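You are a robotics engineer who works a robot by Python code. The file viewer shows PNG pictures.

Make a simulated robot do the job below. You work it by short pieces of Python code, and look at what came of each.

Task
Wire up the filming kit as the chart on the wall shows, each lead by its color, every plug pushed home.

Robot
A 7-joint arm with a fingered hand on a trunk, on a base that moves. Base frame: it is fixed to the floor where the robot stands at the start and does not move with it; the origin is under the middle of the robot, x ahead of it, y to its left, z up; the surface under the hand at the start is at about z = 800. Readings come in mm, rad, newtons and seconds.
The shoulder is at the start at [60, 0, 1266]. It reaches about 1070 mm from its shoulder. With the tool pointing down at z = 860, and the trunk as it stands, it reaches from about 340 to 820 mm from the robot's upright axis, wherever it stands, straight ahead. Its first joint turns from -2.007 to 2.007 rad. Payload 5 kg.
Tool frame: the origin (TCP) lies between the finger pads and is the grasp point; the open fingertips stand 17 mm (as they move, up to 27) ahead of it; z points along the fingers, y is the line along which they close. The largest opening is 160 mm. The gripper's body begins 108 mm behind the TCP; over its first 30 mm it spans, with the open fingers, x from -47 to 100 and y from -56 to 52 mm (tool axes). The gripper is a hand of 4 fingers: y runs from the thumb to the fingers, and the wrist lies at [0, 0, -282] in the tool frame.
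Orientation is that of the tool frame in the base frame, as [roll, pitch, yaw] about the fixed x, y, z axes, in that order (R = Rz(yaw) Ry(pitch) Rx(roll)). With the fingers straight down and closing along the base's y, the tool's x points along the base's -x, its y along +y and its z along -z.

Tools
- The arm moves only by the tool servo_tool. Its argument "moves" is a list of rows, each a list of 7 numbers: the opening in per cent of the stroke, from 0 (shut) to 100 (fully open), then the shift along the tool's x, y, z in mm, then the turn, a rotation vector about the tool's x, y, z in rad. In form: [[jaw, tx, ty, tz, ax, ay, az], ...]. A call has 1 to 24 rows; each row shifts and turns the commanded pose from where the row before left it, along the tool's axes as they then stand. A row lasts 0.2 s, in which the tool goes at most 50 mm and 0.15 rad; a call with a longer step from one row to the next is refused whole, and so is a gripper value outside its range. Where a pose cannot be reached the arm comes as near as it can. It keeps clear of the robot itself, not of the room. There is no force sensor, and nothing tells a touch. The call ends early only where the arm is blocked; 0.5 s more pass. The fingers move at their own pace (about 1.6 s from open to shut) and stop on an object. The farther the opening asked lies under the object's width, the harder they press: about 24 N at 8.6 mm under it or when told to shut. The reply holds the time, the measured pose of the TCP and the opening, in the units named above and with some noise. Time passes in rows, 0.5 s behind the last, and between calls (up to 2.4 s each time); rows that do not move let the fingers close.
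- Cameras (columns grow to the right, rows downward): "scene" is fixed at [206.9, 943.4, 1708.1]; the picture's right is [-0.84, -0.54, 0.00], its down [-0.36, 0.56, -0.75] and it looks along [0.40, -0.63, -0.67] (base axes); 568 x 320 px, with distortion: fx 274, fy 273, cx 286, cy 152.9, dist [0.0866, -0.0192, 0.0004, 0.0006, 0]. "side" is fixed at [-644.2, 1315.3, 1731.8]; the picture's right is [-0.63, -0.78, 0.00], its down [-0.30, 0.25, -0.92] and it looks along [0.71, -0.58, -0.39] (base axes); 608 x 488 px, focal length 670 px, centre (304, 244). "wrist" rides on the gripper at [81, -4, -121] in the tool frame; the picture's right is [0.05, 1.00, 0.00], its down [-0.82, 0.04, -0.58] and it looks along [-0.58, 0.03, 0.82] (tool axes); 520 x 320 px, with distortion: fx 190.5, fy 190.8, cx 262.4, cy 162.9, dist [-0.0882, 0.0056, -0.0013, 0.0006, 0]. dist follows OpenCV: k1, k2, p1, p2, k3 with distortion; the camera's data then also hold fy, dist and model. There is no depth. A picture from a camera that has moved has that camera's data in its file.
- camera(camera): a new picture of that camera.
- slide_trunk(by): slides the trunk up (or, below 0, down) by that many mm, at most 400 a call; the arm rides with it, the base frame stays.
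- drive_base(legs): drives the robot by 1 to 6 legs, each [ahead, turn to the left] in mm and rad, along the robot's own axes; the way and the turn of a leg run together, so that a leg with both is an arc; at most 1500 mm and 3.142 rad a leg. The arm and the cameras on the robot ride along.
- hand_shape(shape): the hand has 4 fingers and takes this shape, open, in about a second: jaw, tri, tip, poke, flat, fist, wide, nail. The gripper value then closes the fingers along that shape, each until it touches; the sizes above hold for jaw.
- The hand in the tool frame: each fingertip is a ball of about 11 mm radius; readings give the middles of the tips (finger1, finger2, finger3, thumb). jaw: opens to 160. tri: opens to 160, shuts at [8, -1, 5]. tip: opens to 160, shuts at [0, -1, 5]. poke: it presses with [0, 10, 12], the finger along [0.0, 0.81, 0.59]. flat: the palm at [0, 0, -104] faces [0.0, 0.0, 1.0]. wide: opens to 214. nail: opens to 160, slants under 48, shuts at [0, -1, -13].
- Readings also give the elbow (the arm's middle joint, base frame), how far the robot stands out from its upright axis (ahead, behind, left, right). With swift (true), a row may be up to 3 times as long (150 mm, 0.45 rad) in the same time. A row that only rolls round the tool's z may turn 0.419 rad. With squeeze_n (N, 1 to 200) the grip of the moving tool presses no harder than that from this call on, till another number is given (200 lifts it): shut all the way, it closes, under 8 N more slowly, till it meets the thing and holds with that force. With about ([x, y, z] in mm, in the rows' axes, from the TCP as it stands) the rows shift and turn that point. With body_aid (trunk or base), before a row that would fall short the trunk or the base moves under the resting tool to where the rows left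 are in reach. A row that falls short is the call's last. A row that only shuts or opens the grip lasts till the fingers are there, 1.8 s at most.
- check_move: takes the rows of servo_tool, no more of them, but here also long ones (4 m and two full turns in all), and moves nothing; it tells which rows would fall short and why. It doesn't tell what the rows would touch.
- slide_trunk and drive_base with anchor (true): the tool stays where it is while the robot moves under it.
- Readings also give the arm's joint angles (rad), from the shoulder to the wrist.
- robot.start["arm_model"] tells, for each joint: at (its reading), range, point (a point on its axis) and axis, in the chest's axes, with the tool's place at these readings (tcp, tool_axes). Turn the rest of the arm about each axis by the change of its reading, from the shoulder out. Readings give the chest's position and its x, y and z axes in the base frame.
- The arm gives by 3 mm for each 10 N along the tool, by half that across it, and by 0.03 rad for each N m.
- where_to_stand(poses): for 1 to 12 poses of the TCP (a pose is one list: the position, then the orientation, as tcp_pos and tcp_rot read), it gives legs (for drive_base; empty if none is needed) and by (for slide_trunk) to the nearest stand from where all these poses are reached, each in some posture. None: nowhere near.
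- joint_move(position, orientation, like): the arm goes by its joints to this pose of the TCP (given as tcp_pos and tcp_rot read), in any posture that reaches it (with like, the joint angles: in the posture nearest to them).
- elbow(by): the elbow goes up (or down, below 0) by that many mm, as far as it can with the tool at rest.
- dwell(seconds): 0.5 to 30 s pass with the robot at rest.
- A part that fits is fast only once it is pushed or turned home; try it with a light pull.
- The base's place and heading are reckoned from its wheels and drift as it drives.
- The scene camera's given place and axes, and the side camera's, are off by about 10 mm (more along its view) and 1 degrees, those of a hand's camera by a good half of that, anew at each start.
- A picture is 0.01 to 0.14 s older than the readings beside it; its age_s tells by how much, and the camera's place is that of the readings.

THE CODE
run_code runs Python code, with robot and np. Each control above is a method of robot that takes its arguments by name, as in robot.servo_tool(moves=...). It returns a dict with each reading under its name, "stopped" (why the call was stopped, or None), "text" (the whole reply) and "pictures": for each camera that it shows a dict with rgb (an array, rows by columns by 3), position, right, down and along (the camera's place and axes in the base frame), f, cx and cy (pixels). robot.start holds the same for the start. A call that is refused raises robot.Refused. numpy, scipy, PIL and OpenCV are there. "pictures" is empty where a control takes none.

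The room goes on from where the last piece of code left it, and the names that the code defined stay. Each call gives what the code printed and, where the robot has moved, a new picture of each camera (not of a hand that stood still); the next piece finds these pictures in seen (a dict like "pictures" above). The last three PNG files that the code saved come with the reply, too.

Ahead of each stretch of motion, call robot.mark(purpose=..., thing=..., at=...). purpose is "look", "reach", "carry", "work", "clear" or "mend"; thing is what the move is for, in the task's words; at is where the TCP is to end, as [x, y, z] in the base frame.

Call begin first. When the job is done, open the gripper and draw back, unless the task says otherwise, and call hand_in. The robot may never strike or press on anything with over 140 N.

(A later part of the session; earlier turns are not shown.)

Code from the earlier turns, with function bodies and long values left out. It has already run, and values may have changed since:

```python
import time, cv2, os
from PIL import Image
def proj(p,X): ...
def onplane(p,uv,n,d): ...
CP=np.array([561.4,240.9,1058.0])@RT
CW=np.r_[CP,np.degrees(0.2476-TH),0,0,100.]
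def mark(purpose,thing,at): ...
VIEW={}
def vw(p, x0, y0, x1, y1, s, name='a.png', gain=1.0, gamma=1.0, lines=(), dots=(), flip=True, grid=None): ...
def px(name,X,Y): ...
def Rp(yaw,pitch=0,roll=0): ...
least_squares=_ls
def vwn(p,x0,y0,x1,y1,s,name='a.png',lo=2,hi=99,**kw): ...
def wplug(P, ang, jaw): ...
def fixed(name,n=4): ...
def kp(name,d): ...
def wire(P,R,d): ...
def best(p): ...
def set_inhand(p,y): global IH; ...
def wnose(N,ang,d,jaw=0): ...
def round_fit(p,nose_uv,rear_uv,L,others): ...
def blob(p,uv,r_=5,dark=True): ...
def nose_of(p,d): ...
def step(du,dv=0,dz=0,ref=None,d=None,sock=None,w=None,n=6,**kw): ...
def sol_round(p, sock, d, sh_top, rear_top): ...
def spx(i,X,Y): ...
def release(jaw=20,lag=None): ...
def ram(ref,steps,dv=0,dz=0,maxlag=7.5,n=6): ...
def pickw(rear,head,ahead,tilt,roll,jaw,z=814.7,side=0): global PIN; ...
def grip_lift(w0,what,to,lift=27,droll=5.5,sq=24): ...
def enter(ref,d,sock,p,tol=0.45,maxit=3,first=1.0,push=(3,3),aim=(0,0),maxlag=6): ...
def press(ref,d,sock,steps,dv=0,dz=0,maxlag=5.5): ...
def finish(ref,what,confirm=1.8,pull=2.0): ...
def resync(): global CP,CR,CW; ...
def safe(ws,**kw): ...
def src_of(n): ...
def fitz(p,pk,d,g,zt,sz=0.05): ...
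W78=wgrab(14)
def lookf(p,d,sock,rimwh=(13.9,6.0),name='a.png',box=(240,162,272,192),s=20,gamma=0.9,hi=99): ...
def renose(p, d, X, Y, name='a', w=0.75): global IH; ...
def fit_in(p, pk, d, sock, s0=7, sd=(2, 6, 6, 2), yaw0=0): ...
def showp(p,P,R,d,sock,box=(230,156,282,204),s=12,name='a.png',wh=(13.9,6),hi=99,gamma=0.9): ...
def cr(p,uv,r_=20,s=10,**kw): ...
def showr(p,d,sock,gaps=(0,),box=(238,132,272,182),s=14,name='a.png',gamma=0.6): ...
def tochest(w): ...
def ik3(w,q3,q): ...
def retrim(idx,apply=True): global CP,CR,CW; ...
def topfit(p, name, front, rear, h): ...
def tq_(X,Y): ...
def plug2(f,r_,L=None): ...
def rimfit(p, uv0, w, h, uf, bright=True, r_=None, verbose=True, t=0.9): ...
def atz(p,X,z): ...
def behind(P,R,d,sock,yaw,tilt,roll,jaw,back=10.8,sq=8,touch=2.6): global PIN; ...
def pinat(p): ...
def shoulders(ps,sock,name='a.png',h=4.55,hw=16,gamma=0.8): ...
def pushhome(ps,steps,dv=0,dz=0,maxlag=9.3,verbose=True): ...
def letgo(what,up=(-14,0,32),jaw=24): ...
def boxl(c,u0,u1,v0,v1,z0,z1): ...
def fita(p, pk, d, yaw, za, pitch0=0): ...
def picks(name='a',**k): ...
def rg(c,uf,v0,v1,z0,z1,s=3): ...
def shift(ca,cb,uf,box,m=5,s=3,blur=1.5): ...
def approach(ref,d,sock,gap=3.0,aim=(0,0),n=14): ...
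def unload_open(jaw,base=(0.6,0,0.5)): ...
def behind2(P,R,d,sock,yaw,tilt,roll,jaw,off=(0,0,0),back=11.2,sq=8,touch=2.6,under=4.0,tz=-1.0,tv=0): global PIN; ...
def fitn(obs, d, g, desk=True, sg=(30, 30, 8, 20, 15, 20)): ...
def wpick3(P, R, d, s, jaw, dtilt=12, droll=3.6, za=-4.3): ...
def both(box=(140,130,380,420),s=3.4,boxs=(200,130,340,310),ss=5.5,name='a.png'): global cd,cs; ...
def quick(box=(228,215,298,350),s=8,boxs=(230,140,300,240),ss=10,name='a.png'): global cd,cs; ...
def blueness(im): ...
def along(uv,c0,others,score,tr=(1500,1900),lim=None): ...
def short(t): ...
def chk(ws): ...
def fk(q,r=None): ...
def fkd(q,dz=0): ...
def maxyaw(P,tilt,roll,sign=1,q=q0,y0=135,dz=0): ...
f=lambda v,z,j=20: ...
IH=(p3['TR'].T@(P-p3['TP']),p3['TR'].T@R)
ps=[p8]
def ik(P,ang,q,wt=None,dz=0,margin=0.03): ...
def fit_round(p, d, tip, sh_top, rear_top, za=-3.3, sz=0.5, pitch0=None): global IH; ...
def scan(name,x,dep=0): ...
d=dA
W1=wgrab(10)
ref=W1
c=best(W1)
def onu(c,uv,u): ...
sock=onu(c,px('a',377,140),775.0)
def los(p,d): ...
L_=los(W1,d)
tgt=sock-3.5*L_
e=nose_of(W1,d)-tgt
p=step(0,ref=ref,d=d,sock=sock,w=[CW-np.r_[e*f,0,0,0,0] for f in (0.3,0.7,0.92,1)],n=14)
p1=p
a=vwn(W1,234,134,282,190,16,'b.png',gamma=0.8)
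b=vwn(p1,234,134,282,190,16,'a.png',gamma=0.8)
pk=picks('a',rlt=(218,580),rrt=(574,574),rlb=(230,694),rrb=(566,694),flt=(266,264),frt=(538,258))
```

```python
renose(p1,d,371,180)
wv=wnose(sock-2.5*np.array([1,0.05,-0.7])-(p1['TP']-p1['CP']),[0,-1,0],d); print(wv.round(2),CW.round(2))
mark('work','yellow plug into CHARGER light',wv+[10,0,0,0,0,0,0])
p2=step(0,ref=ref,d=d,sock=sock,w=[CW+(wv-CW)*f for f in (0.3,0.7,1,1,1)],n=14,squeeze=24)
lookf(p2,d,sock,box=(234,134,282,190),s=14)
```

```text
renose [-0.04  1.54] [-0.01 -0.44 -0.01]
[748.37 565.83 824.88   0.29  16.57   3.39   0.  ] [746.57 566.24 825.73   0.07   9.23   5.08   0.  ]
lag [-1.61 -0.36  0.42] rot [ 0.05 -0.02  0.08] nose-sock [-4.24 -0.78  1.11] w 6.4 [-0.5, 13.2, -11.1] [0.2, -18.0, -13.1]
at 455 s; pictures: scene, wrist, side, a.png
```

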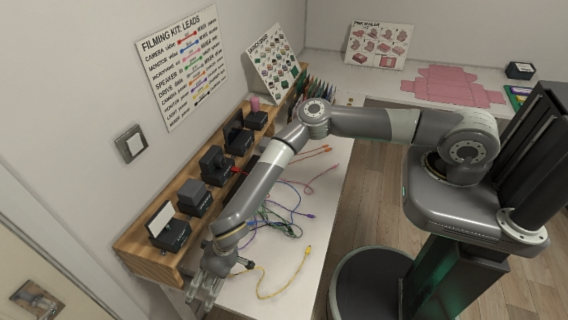

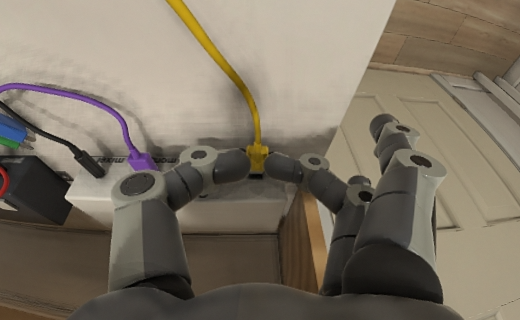

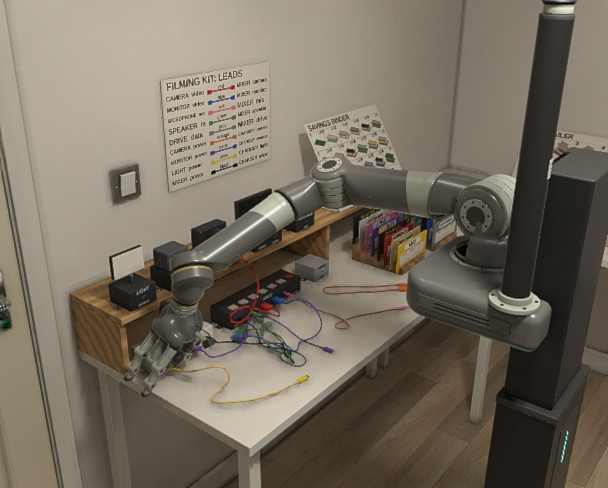

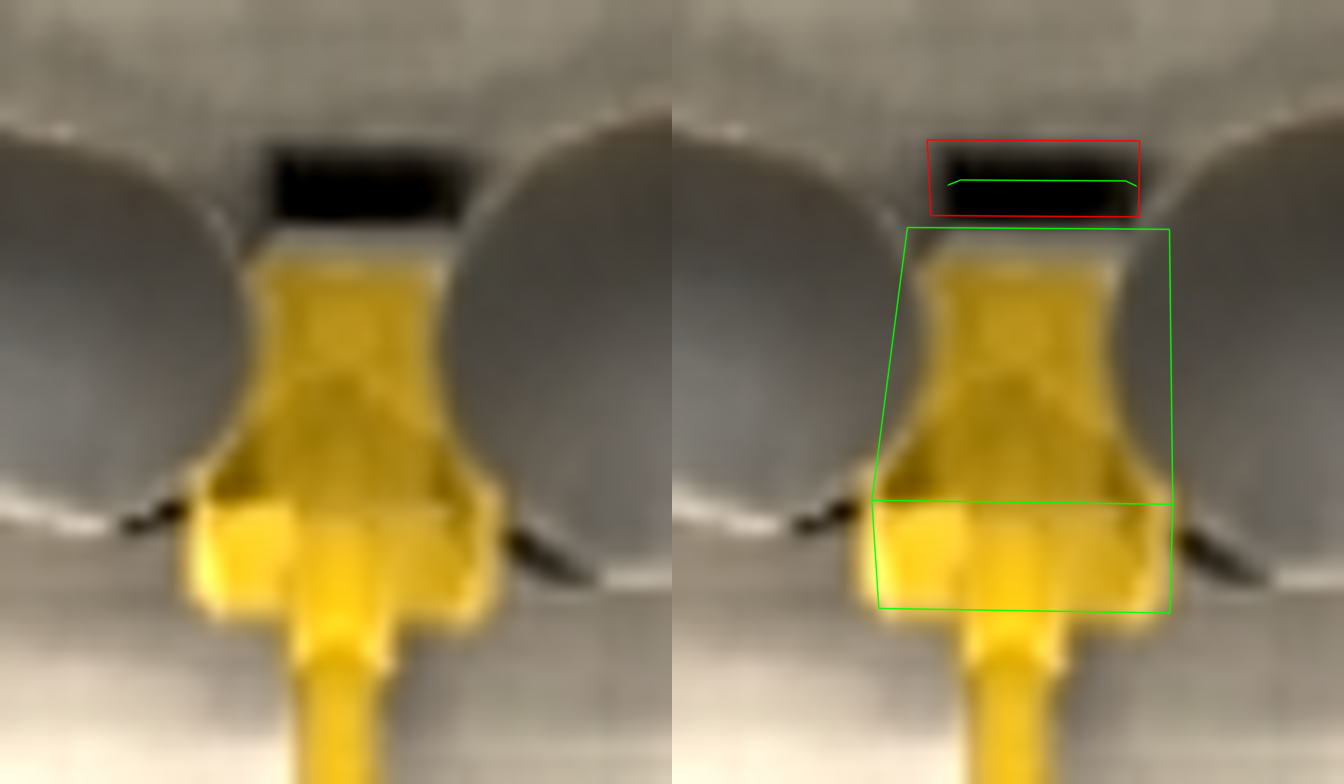

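```python
VIEW['a']=(234,134,14,672,784,True)
pk=picks('a',rlt=(190,500),rrt=(500,506),rlb=(200,617),rrb=(490,628),flt=(236,260),frt=(474,264))
y=fita(p2,pk,d,0,-3.0,pitch0=-8)
print(y.round(1),nose_of(p2,d)-sock)
vwn(p2,238,156,278,186,24,'b.png',gamma=0.6,hi=90,lo=0,lines=[(proj(best(p2),l),(0,255,0)) for l in wire(y[:3],Rp(*y[3:6]),d)])
vwn(p2,238,156,278,186,24,'c.png',gamma=0.6,hi=90,lo=0)
```

```text
IH [-12.68  -2.3    2.46] hand ang [-0.4 23.3  2. ] cost 7.4 fat -0.44
[759.6 563.2 826.4   1.1  -6.7   1.5] [-6.44   0.074 -1.089]
at 455 s; pictures: b.png, c.png
```

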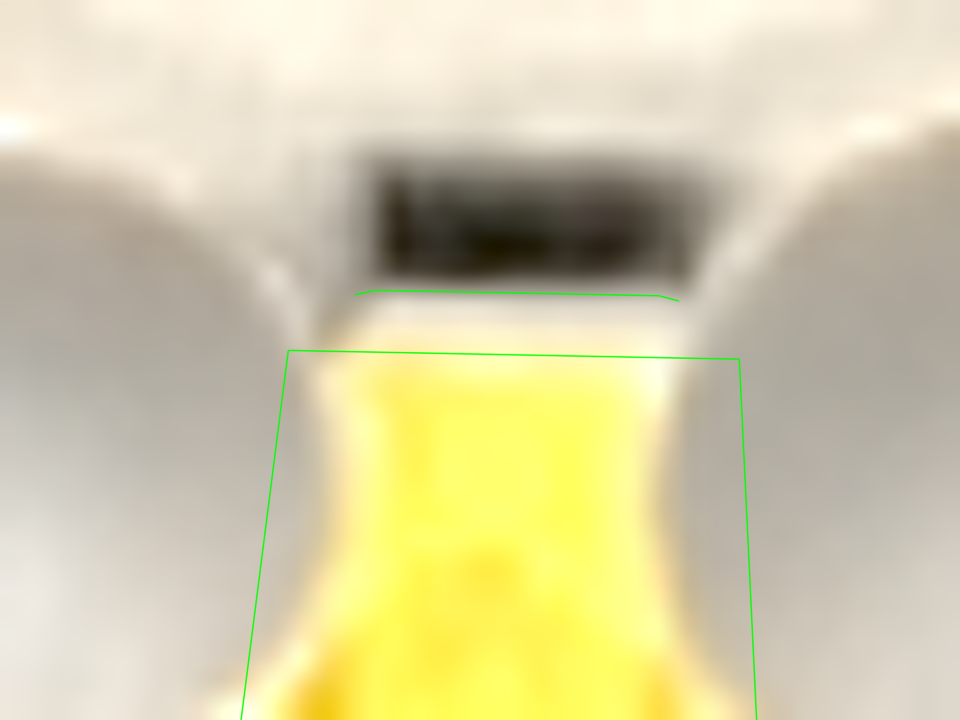

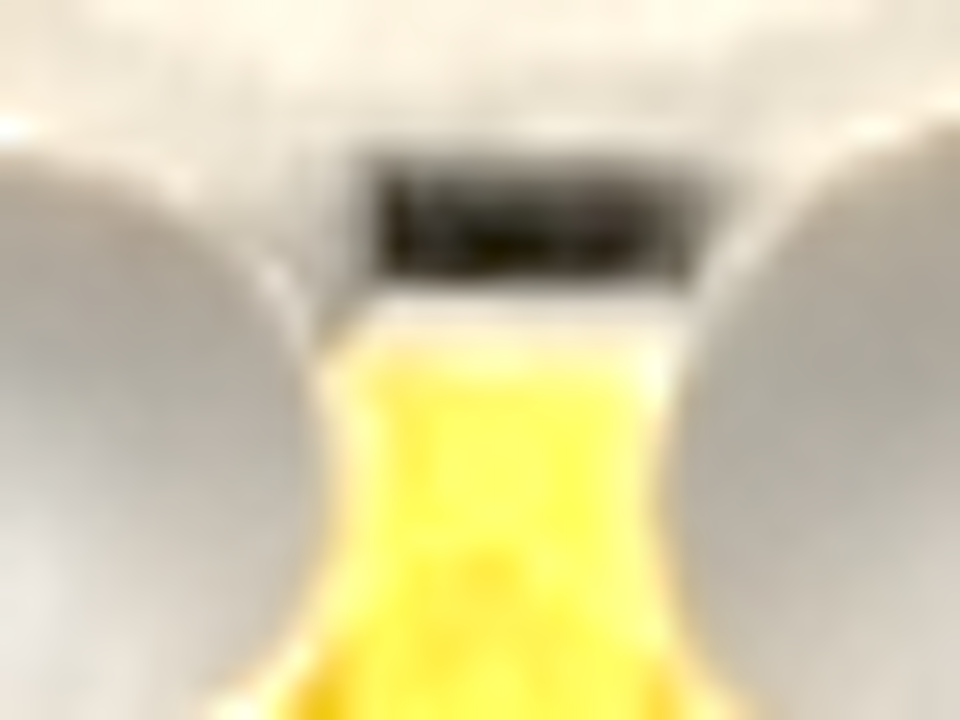

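```python
print(W78['tips'][[1,3]],p2['tips'][[1,3]],p1['tips'][[1,3]])
ims=[vwn(q_,234,134,282,190,10,None,gamma=0.8) for q_ in (W78,W1,p1,p2)]
Image.fromarray(np.hstack(ims)).save('a.png')
cd=fixed('side',10); cs=fixed('scene',10)
print(proj(cd,sock),proj(cs,sock))
a=vw(cd,130,325,210,405,9,None,flip=False,gamma=0.8); b=vw(cs,185,240,245,300,12,None,flip=False,gamma=0.8)
Image.fromarray(np.hstack([a,b])).save('b.png')
```

```text
[[ -0.6  13.2 -10.8]
 [  0.8 -19.4 -12.8]] [[ -0.5  13.2 -11.1]
 [  0.2 -18.  -13.1]] [[  0.6  13.9 -11.8]
 [  0.4 -19.3 -13.8]]
[161.789 360.975] [207.299 268.775]
at 455 s; pictures: a.png, b.png
```

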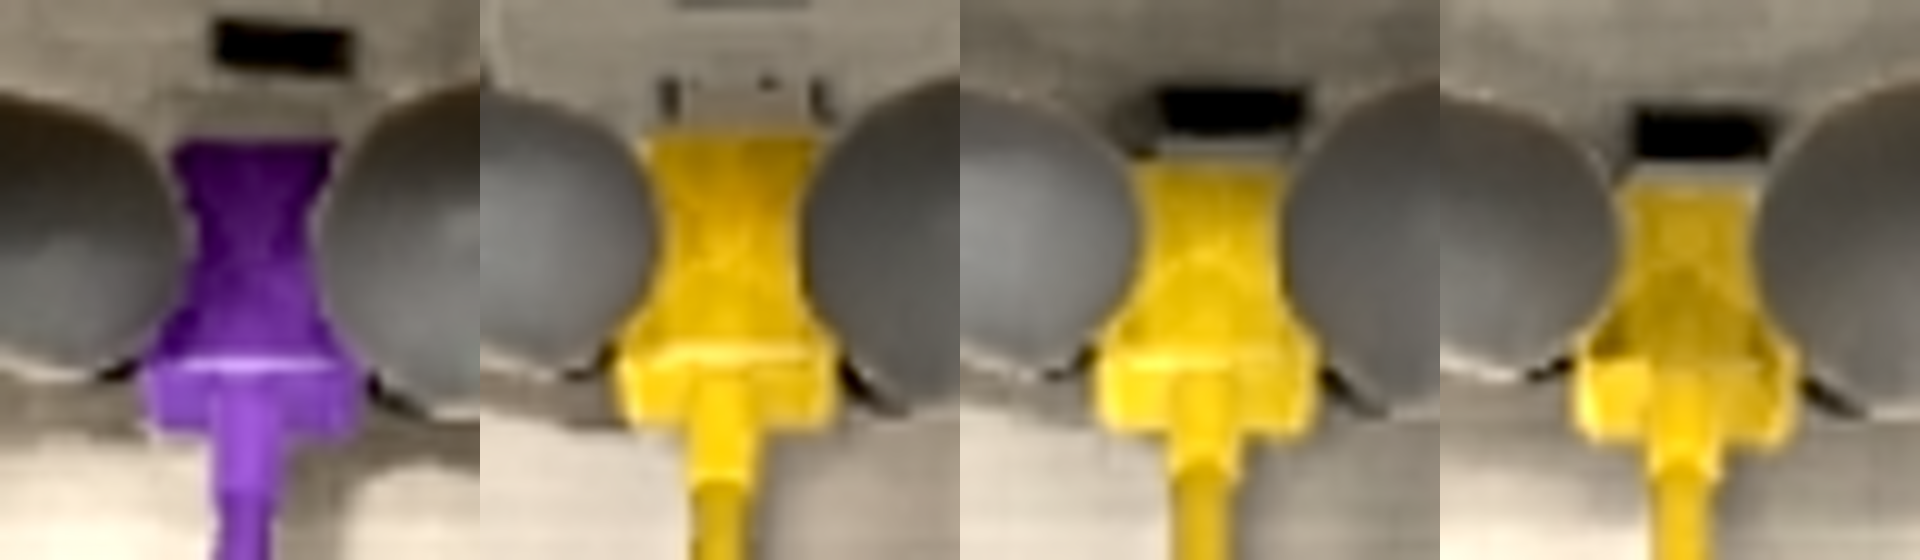

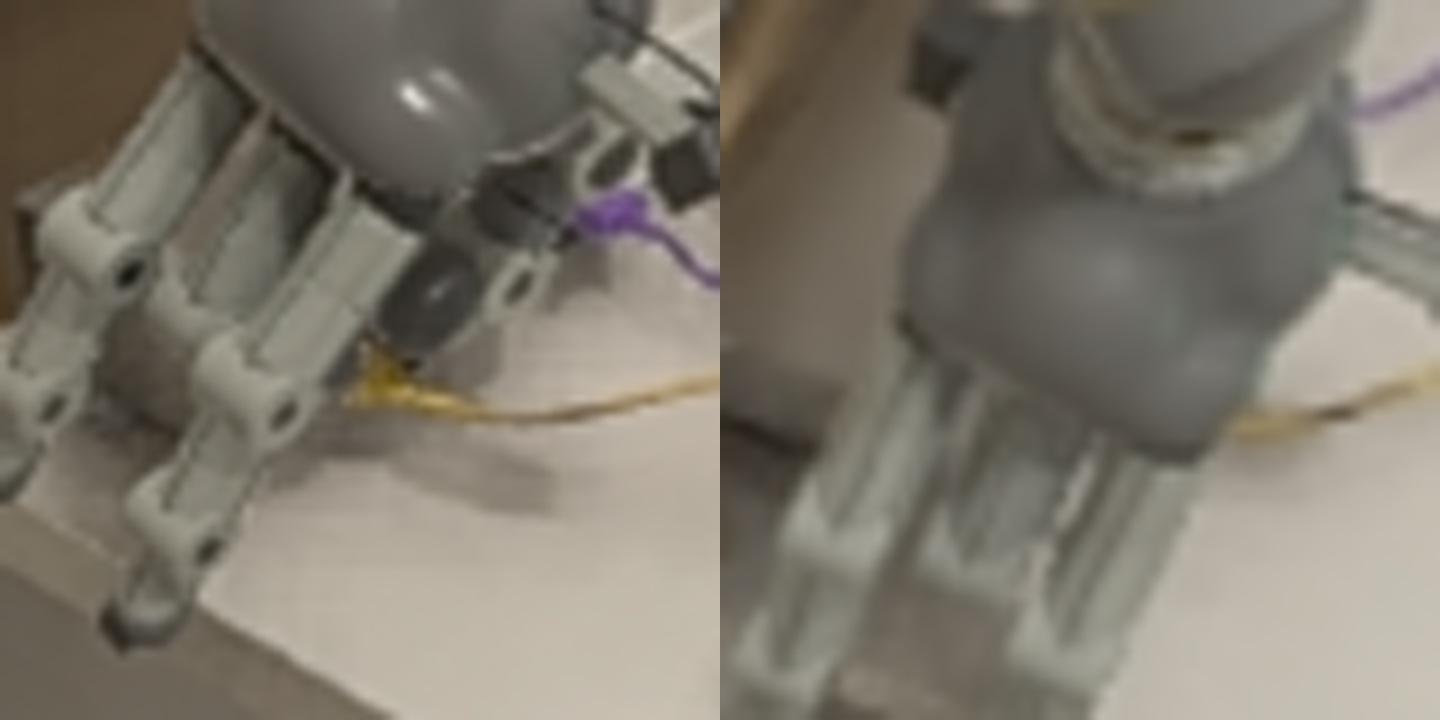

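```python
def fitc(p,pk,d,uc,za=-1.5,sz=1.5,su=0.7,g=(0,-6,0),sg=(6,8,6)):
    # in-hand fit with the nose's tip resting on the plane u=uc
    c=best(p); TP,TR=p['TP'],p['TR']
    def f(y):
        R=Rp(*y[3:6]); dd=d.copy(); dd[1]+=y[6]; dd[4]+=y[6]; t=TR.T@(y[:3]-TP); a=TR.T@R[:,0]
        return np.r_[((t-a*t[0]/a[0])[2]-za)/sz,((y[:3]+R[:,0]*(d[3]+d[6]))[0]-uc)/su,y[6]/0.7,(y[3:6]-g)/sg,np.concatenate([(proj(c,y[:3]+R@kp(k,dd))-uv)/0.3 for k,uv in pk.items()])]
    o=least_squares(f,np.r_[TP+TR@[-16,-2,1],g,0]); set_inhand(p,o.x[:6]); a=wplug([0,0,0],[0,0,0],0)[3:6]; a[0]=(a[0]+180)%360-180
    print('IH',IH[0].round(2),'za',(o.fun[0]*sz+za).round(2),'ang',o.x[3:6].round(1),'hand ang',a.round(1),'cost',round(o.cost,1),'fat',o.x[6].round(2),'nose',nose_of(p,d).round(2)); return o.x[:6]
y=fitc(p2,pk,d,773.3)
vwn(p2,238,156,278,186,24,'c.png',gamma=0.6,hi=90,lo=0)
uf=nose_of(p2,d)[0]
sock=onu(best(p2),px('c',545,222),uf); print(sock, nose_of(p2,d)-sock)
```

```text
IH [-15.72  -2.31   6.32] za 0.01 ang [ 1.1 -5.2  1.4] hand ang [-0.4 21.8  2. ] cost 10.8 fat 0.08 nose [772.6  563.53 822.79]
[772.603 562.379 827.526] [ 0.     1.15  -4.737]
at 455 s; pictures: c.png
```

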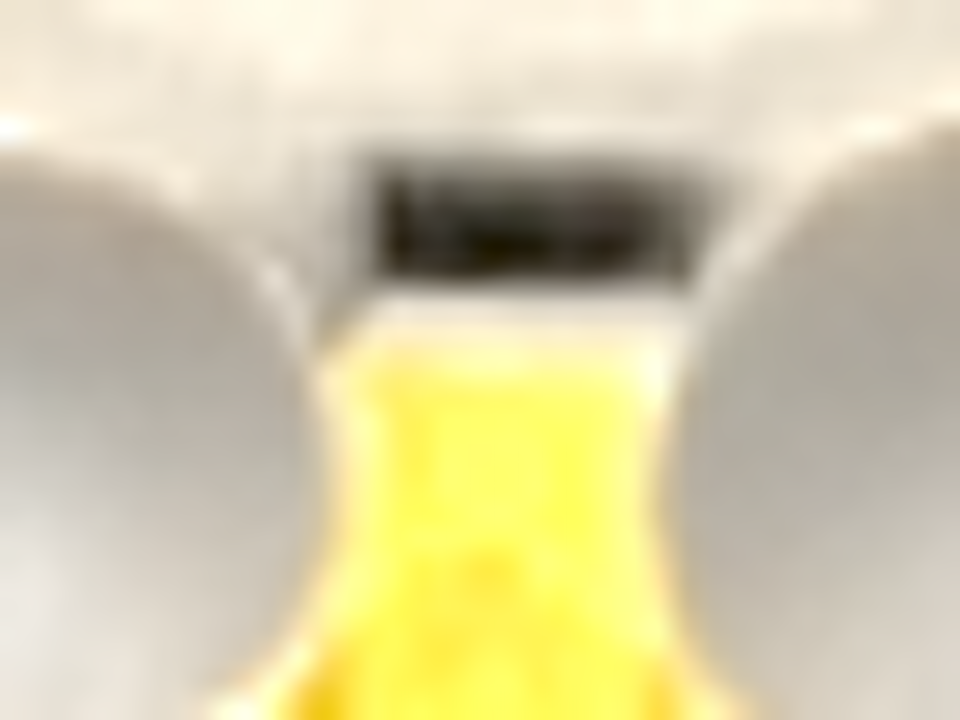

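```python
base=np.array([0.0,-0.3,0.5])
wv=wnose(sock+[-1.8,0,0.4]-base,[0,-0.5,0],d); print(wv.round(2),CW.round(2))
wb=CW+[-4.2,0,0,0,0,0,0]
mark('mend','yellow plug into CHARGER light',wv)
wm=(wb+wv)/2; wm[0]-=1
p3=step(0,ref=ref,d=d,sock=sock,w=[wb,wm,wv],n=14)
lookf(p3,d,sock,box=(234,134,282,190),s=14)
```

```text
[744.87 565.09 827.75  -0.39  21.33   2.03   0.  ] [748.37 565.83 824.88   0.29  16.57   3.39   0.  ]
lag [ 0.27 -0.5   0.97] rot [0.13 0.09 0.08] nose-sock [-1.52 -0.16  0.83] w 6.3 [-0.5, 13.2, -11.1] [0.2, -18.0, -13.1]
at 456 s; pictures: scene, wrist, side, a.png
```

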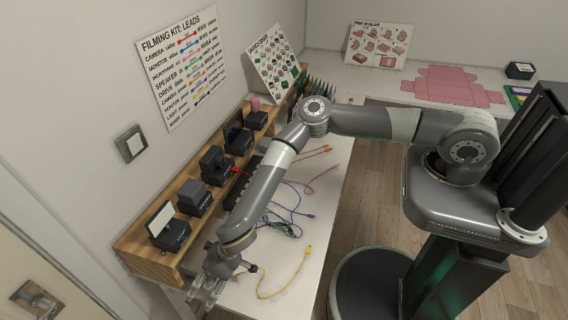

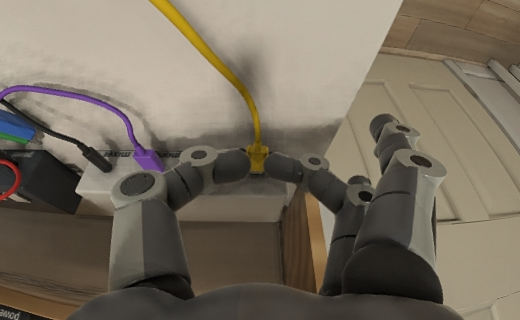

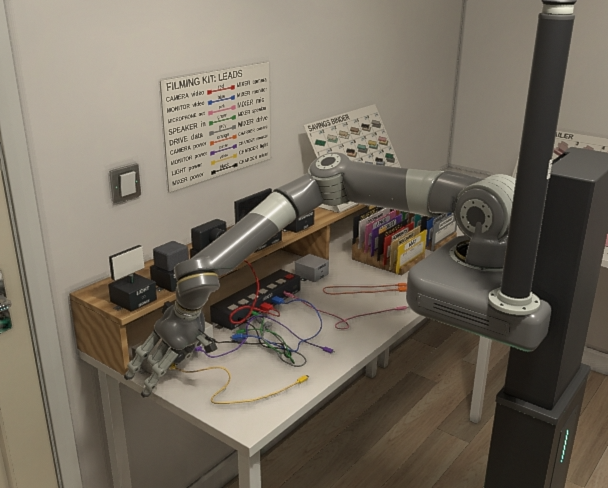

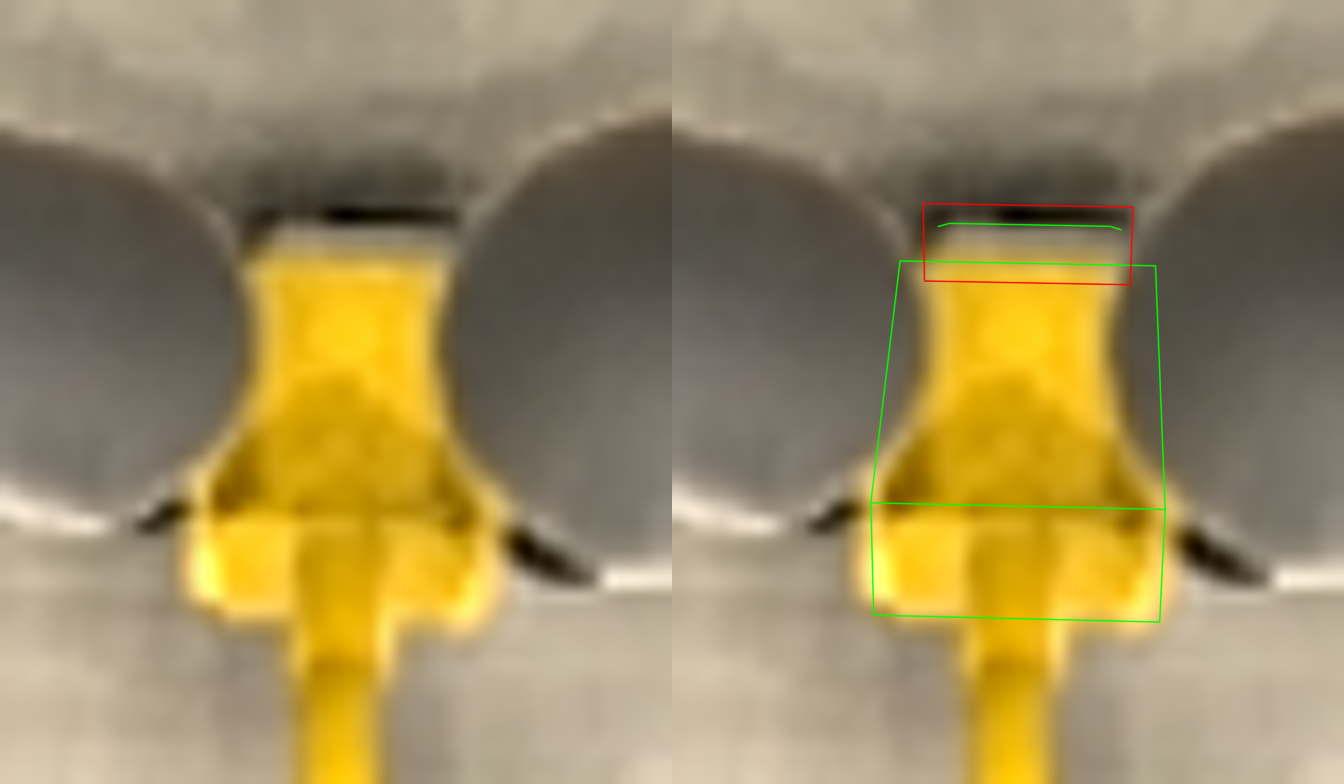

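```python
mark('work','yellow plug into CHARGER light',CP+[10,0,0])
w0=CW.copy()
p4=step(0,ref=ref,d=d,sock=sock,w=[w0+[1.2,0.1,-0.6,0,0,0,0],w0+[3.6,0.1,-0.7,0,0,0,0]],n=12)
o=[p3,p4]
if (p4['TP']-p4['CP'])[0]>-1.3: o.append(step(3,ref=ref,d=d,sock=sock,n=12))
Image.fromarray(np.hstack([vwn(q_,238,136,278,186,12,None,gamma=0.8) for q_ in o])).save('a.png')
```

```text
lag [-1.28 -1.62  0.45] rot [ 0.1   0.23 -0.07] nose-sock [ 0.52 -1.25 -0.46] w 6.3 [-0.5, 13.2, -11.1] [0.2, -18.0, -13.1]
lag [-2.1  -0.61  0.56] rot [ 0.16  0.24 -0.03] nose-sock [ 2.69 -0.22 -0.35] w 6.4 [-0.5, 13.2, -11.1] [0.2, -18.0, -13.1]
at 457 s; pictures: scene, wrist, side, a.png
```

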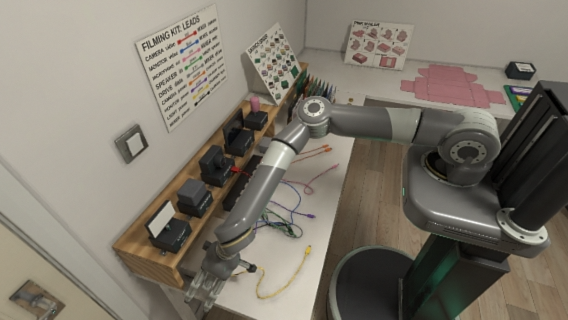

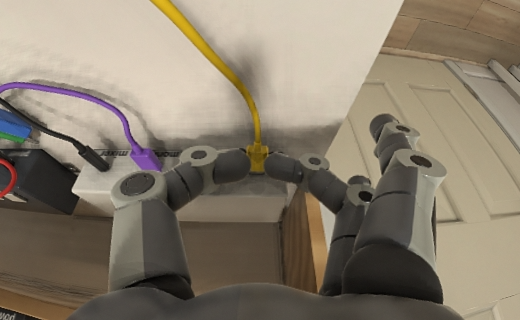

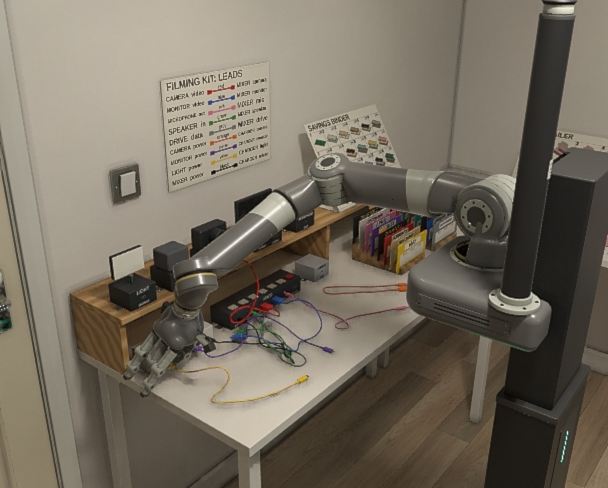

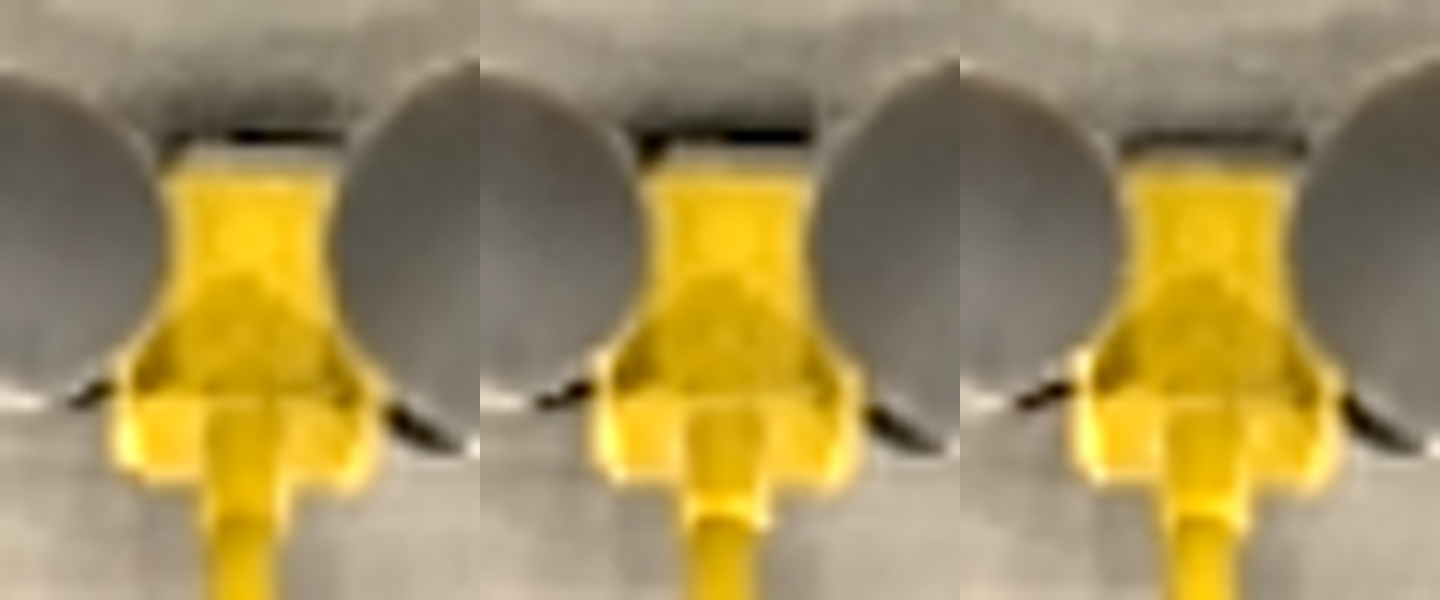

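```python
o=[o[-1]]+press(ref,d,sock,[2.5,2.2],maxlag=4.2)
Image.fromarray(np.hstack([vwn(q_,238,136,278,186,12,None,gamma=0.8) for q_ in o])).save('a.png')
```

```text
lag [-3.3  -0.6   0.33] rot [ 0.1   0.23 -0.02] nose-sock [ 4.   -0.2  -0.58] w 6.4 [-0.5, 13.2, -11.1] [0.2, -18.0, -13.1]
lag [-4.65 -0.21  0.4 ] rot [ 0.07  0.31 -0.04] nose-sock [ 4.85  0.18 -0.54] w 6.4 [-0.5, 13.2, -11.1] [0.2, -18.0, -13.1]
at 458 s; pictures: scene, wrist, side, a.png
```

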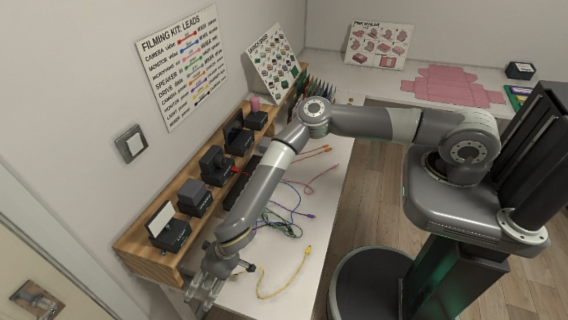

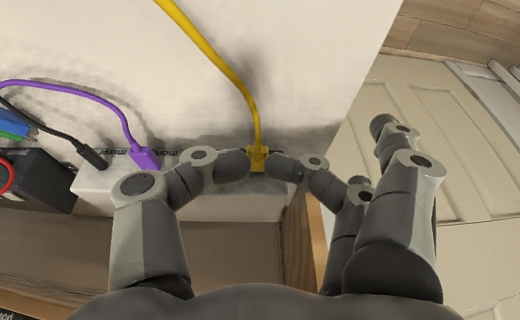

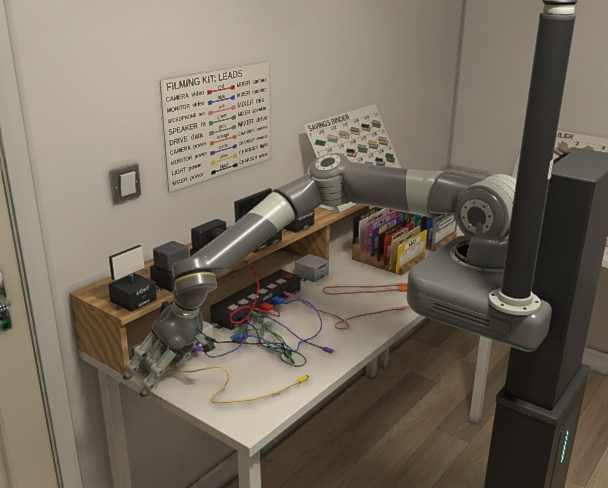

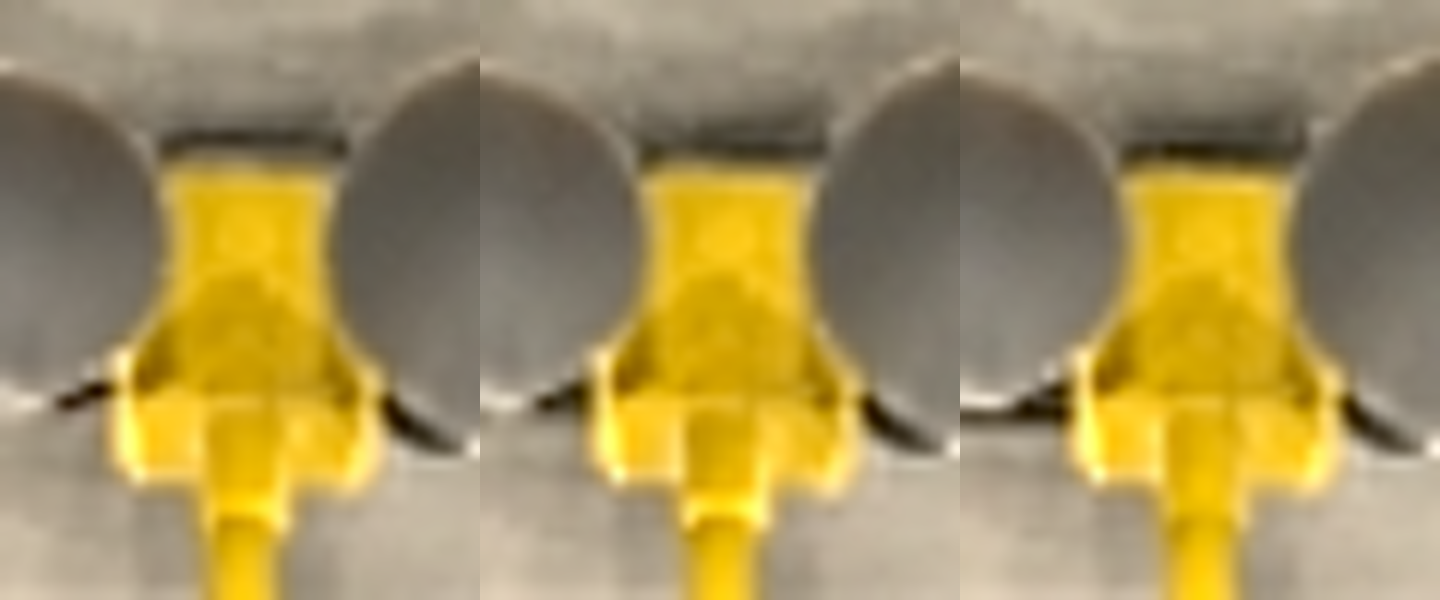

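```python
o=[o[-1]]+press(ref,d,sock,[2.2,2.0],maxlag=7.5)
Image.fromarray(np.hstack([vwn(q_,238,136,278,186,12,None,gamma=0.8) for q_ in o])).save('a.png')
```

```text
lag [-2.75 -0.72  0.72] rot [ 0.1   0.27 -0.02] nose-sock [ 8.95 -0.33 -0.2 ] w 6.3 [-0.5, 13.2, -11.1] [0.2, -18.0, -13.1]
lag [-1.64 -0.13  0.66] rot [0.05 0.27 0.03] nose-sock [12.06  0.29 -0.27] w 6.2 [-0.5, 13.2, -11.1] [0.2, -18.0, -13.1]
at 459 s; pictures: scene, wrist, side, a.png
```

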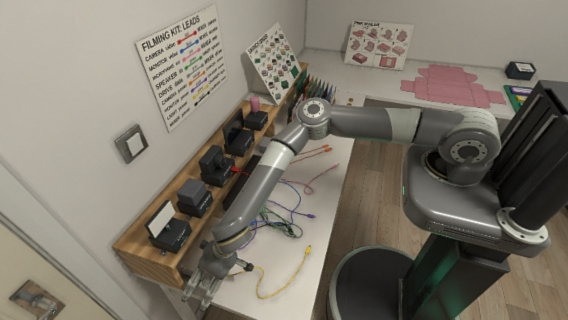

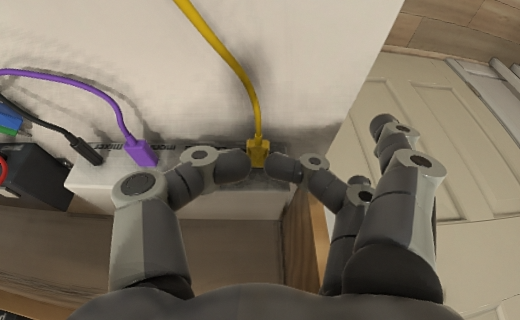

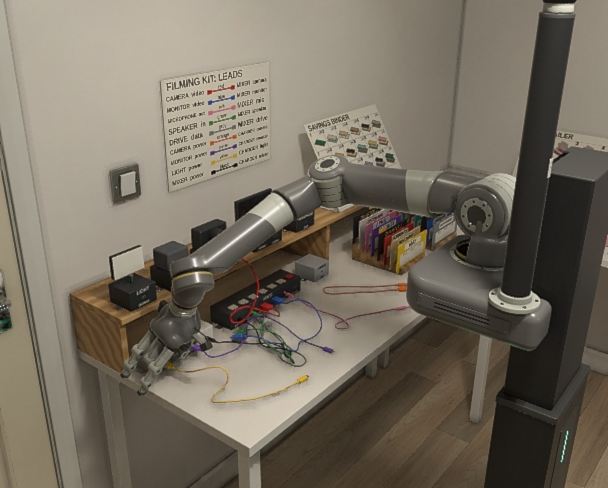

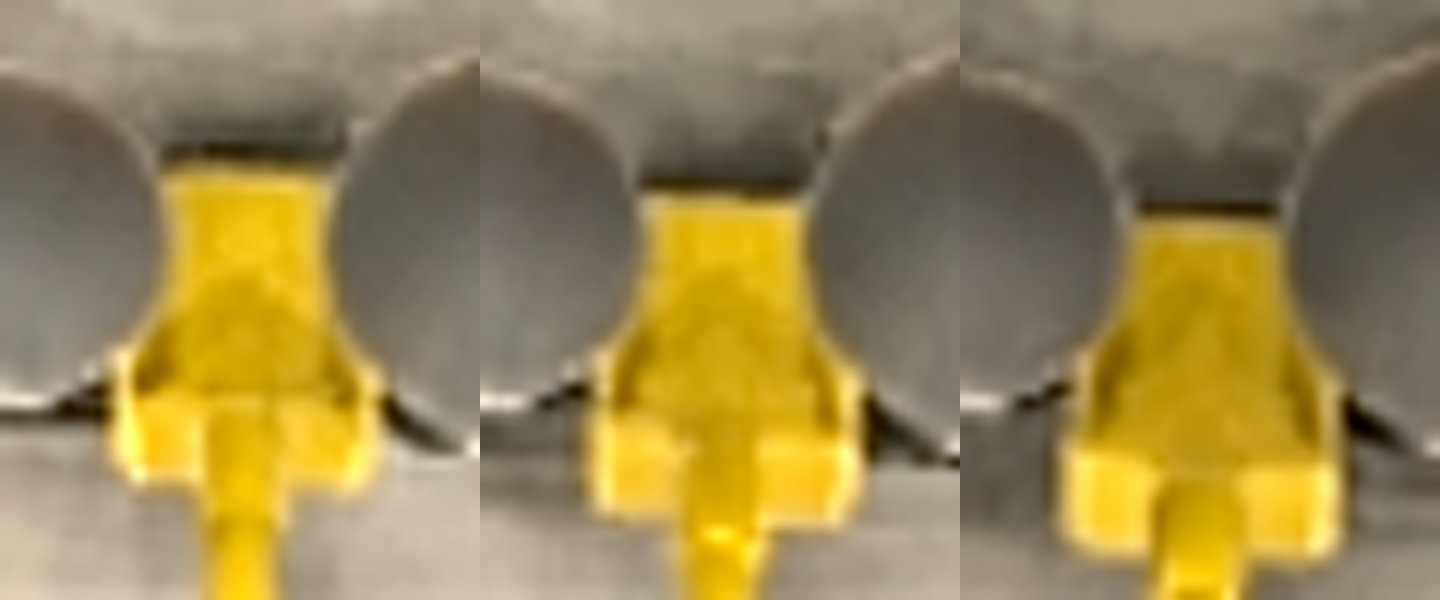

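```python
p5=unload_open(23,base=(0.2,-0.3,0.6))
vwn(p5,234,130,284,186,16,'a.png',gamma=0.8); print(p5['TP'],CW)
```

```text
track [ 0.89 -0.25  0.3 ] [ 0.08  0.08 -0.02] sd [0.49 0.64 0.53] n 2 9 res 0.08
[759.422 565.114 827.405] [758.532 565.363 827.107  -0.389  21.333   2.032  14.375]
at 461 s; pictures: scene, wrist, side, a.png
```

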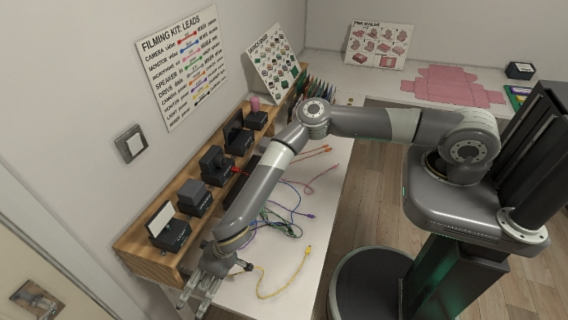

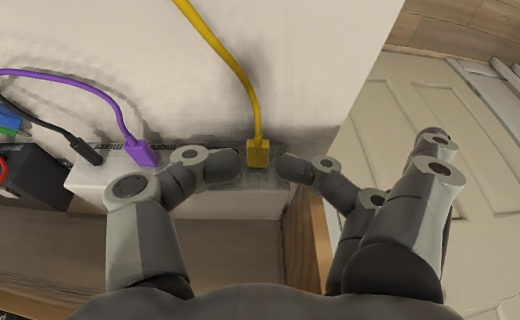

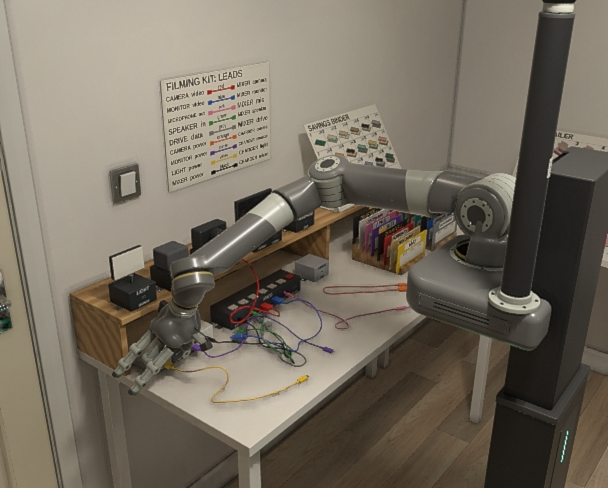

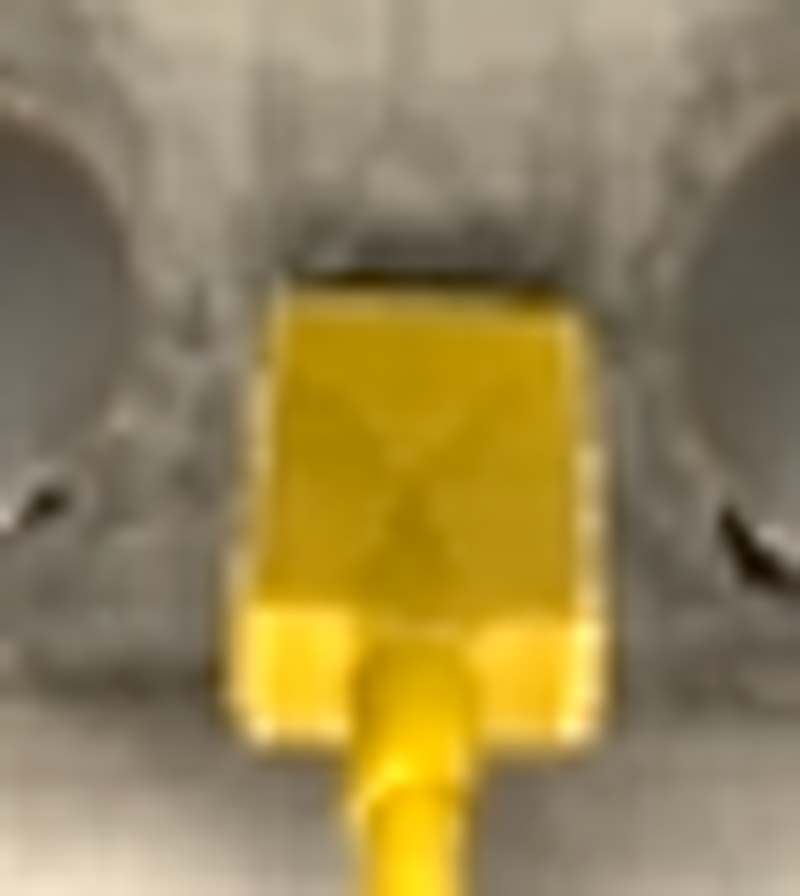

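```python
pk=picks('a',flt=(268,288),frt=(592,305),rlt=(228,602),rrt=(612,620),rlb=(236,746),rrb=(600,750))
P,R=fit_in(p5,pk,d,sock,s0=3)
for n_ in ['p14','p15','p16','p17','p18','p19','p6b','p20','p21']:
    q_=globals()[n_]; print(n_,pinat(q_),(q_['TP']-q_['CP']).round(1),q_['CW'][3:].round(0),q_['tips'][[1,3]].ravel())
for q_ in ps: print(pinat(q_),(q_['TP']-q_['CP']).round(1),q_['CW'][3:].round(0),q_['tips'][[1,3]].ravel())
Image.fromarray(np.hstack([vwn(globals()[n_],232,120,288,190,5,None,gamma=0.7) for n_ in ['p14','p16','p18','p19','p20','p21']])).save('b.png')
```

```text
gap 3.7 yaw -0.0 pitch 1.1 roll 0.6 [0.48 0.29 1.08] cost 9.3 rear [742.7 562.9 827.2]
p14 [733.32 464.1  822.1 ] [ 0.6 -1.  -0. ] [ 6. 10.  3.  0.] [ -0.3   7.3 -12.5  -0.2 -12.  -13.9]
p15 [733.6  464.28 821.47] [-2.7 -1.6 -0.7] [ 6. 10.  3.  0.] [ -0.3   7.3 -12.5  -0.2 -12.  -13.9]
p16 [733.83 464.02 822.92] [-5.6 -1.9 -1.8] [ 6. 10.  3.  0.] [ -0.3   7.3 -12.5  -0.2 -12.  -13.9]
p17 [733.25 466.53 825.2 ] [-1.9 -1.4 -1. ] [ 6. 10.  3.  0.] [ -0.4   7.1 -12.4  -0.2 -12.  -13.9]
p18 [733.68 465.69 823.58] [-4.7 -0.9 -1.7] [ 6. 10.  3.  0.] [ -0.4   7.1 -12.4  -0.1 -12.4 -14.2]
p19 [734.75 464.42 823.3 ] [-6.4 -2.2 -2. ] [ 6. 10.  3.  0.] [ -0.4   7.1 -12.4  -0.1 -12.4 -14.2]
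p6b [750.58 462.71 825.95] [-0.3 -3.8  0.8] [11. 12.  5.  0.] [ -0.1  12.7 -10.3   0.3 -19.2 -13.3]
p20 [738.51 466.82 824.9 ] [-5.9 -2.2 -1.5] [ 6. 10.  3.  0.] [ -0.4   7.1 -12.4  -0.5 -12.9 -13.8]
p21 [743.01 465.81 825.77] [-8.3 -3.2 -0.7] [ 6. 10.  3.  0.] [ -0.3   5.6 -13.1  -0.5 -12.9 -13.8]
[728.18 151.64 823.57] [-1.6 -1.  -0.4] [ 4.  9. 11.  0.] [  0.1   7.4 -10.8  -0.6 -13.8 -14.4]
[732.43 151.8  823.61] [-3.3 -1.6 -0.8] [ 4.  9. 11.  0.] [ -0.5   6.4 -12.   -0.6 -13.8 -14.4]
[734.79 152.92 823.88] [-5.5 -0.5 -0.5] [ 4.  9. 11.  0.] [ -0.5   6.4 -12.   -0.6 -13.8 -14.4]
[735.13 153.45 823.82] [-7.1  0.1 -0.6] [ 4.  9. 11.  0.] [ -0.5   6.4 -12.   -0.6 -13.8 -14.4]
at 461 s; pictures: b.png
```

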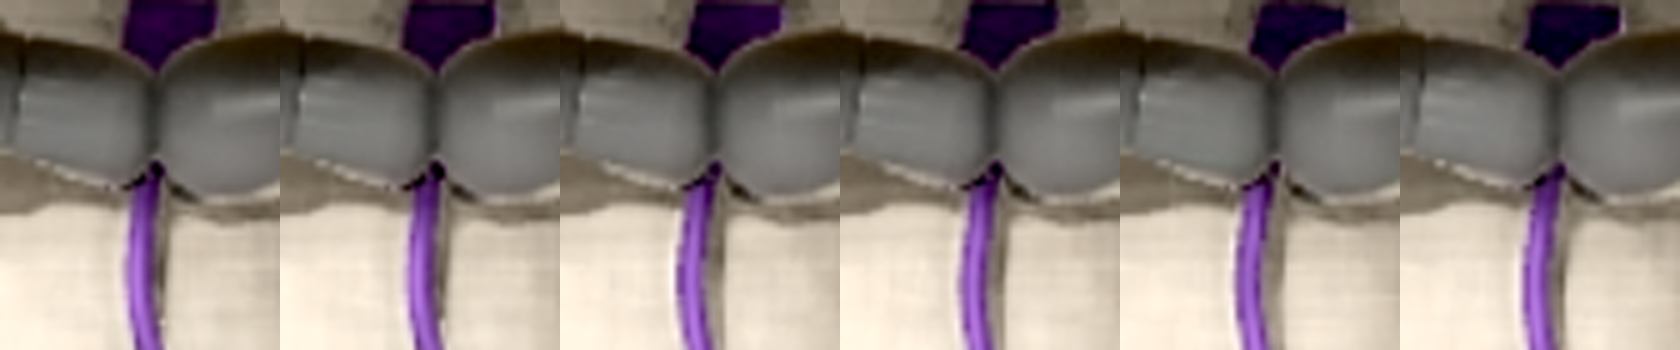

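```python
sk=sock+[0,0.45,0.2]
p6=behind2(P,R,d,sk,2,11,3,23,off=(0.5,-0.3,0.4),tz=-0.8)
ps=pushhome([p6],[6,4],maxlag=7.5)
Image.fromarray(np.hstack([vwn(q_,232,130,288,200,8,None,gamma=0.8) for q_ in ps])).save('a.png')
shoulders([p5]+ps,sock,'b.png',h=3.85)
```

```text
track [-0.27 -1.    0.29] [-0.19 -0.11  0.12] sd [0.33 0.22 0.26] n 4 20 res 0.12
pin [733.36 562.14 826.82] lag [-0.3 -1.   0.3] [[ 30.4 105.8  -0.7]
 [ -0.8   7.  -10.9]
 [-30.3 107.2  -1.8]
 [  0.1 -14.3 -13.2]]
pin [735.35 563.77 826.83] lag [-4.3  0.6  0.3] raw [-5.2  0.9 -0.8] rot [-0.22  0.02  0.17]
pin [737.63 563.81 826.38] lag [-6.   0.7 -0.2] raw [-7.1  1.3 -0.2] rot [-0.17  0.1   0.1 ]
at 467 s; pictures: scene, wrist, side, a.png, b.png
```

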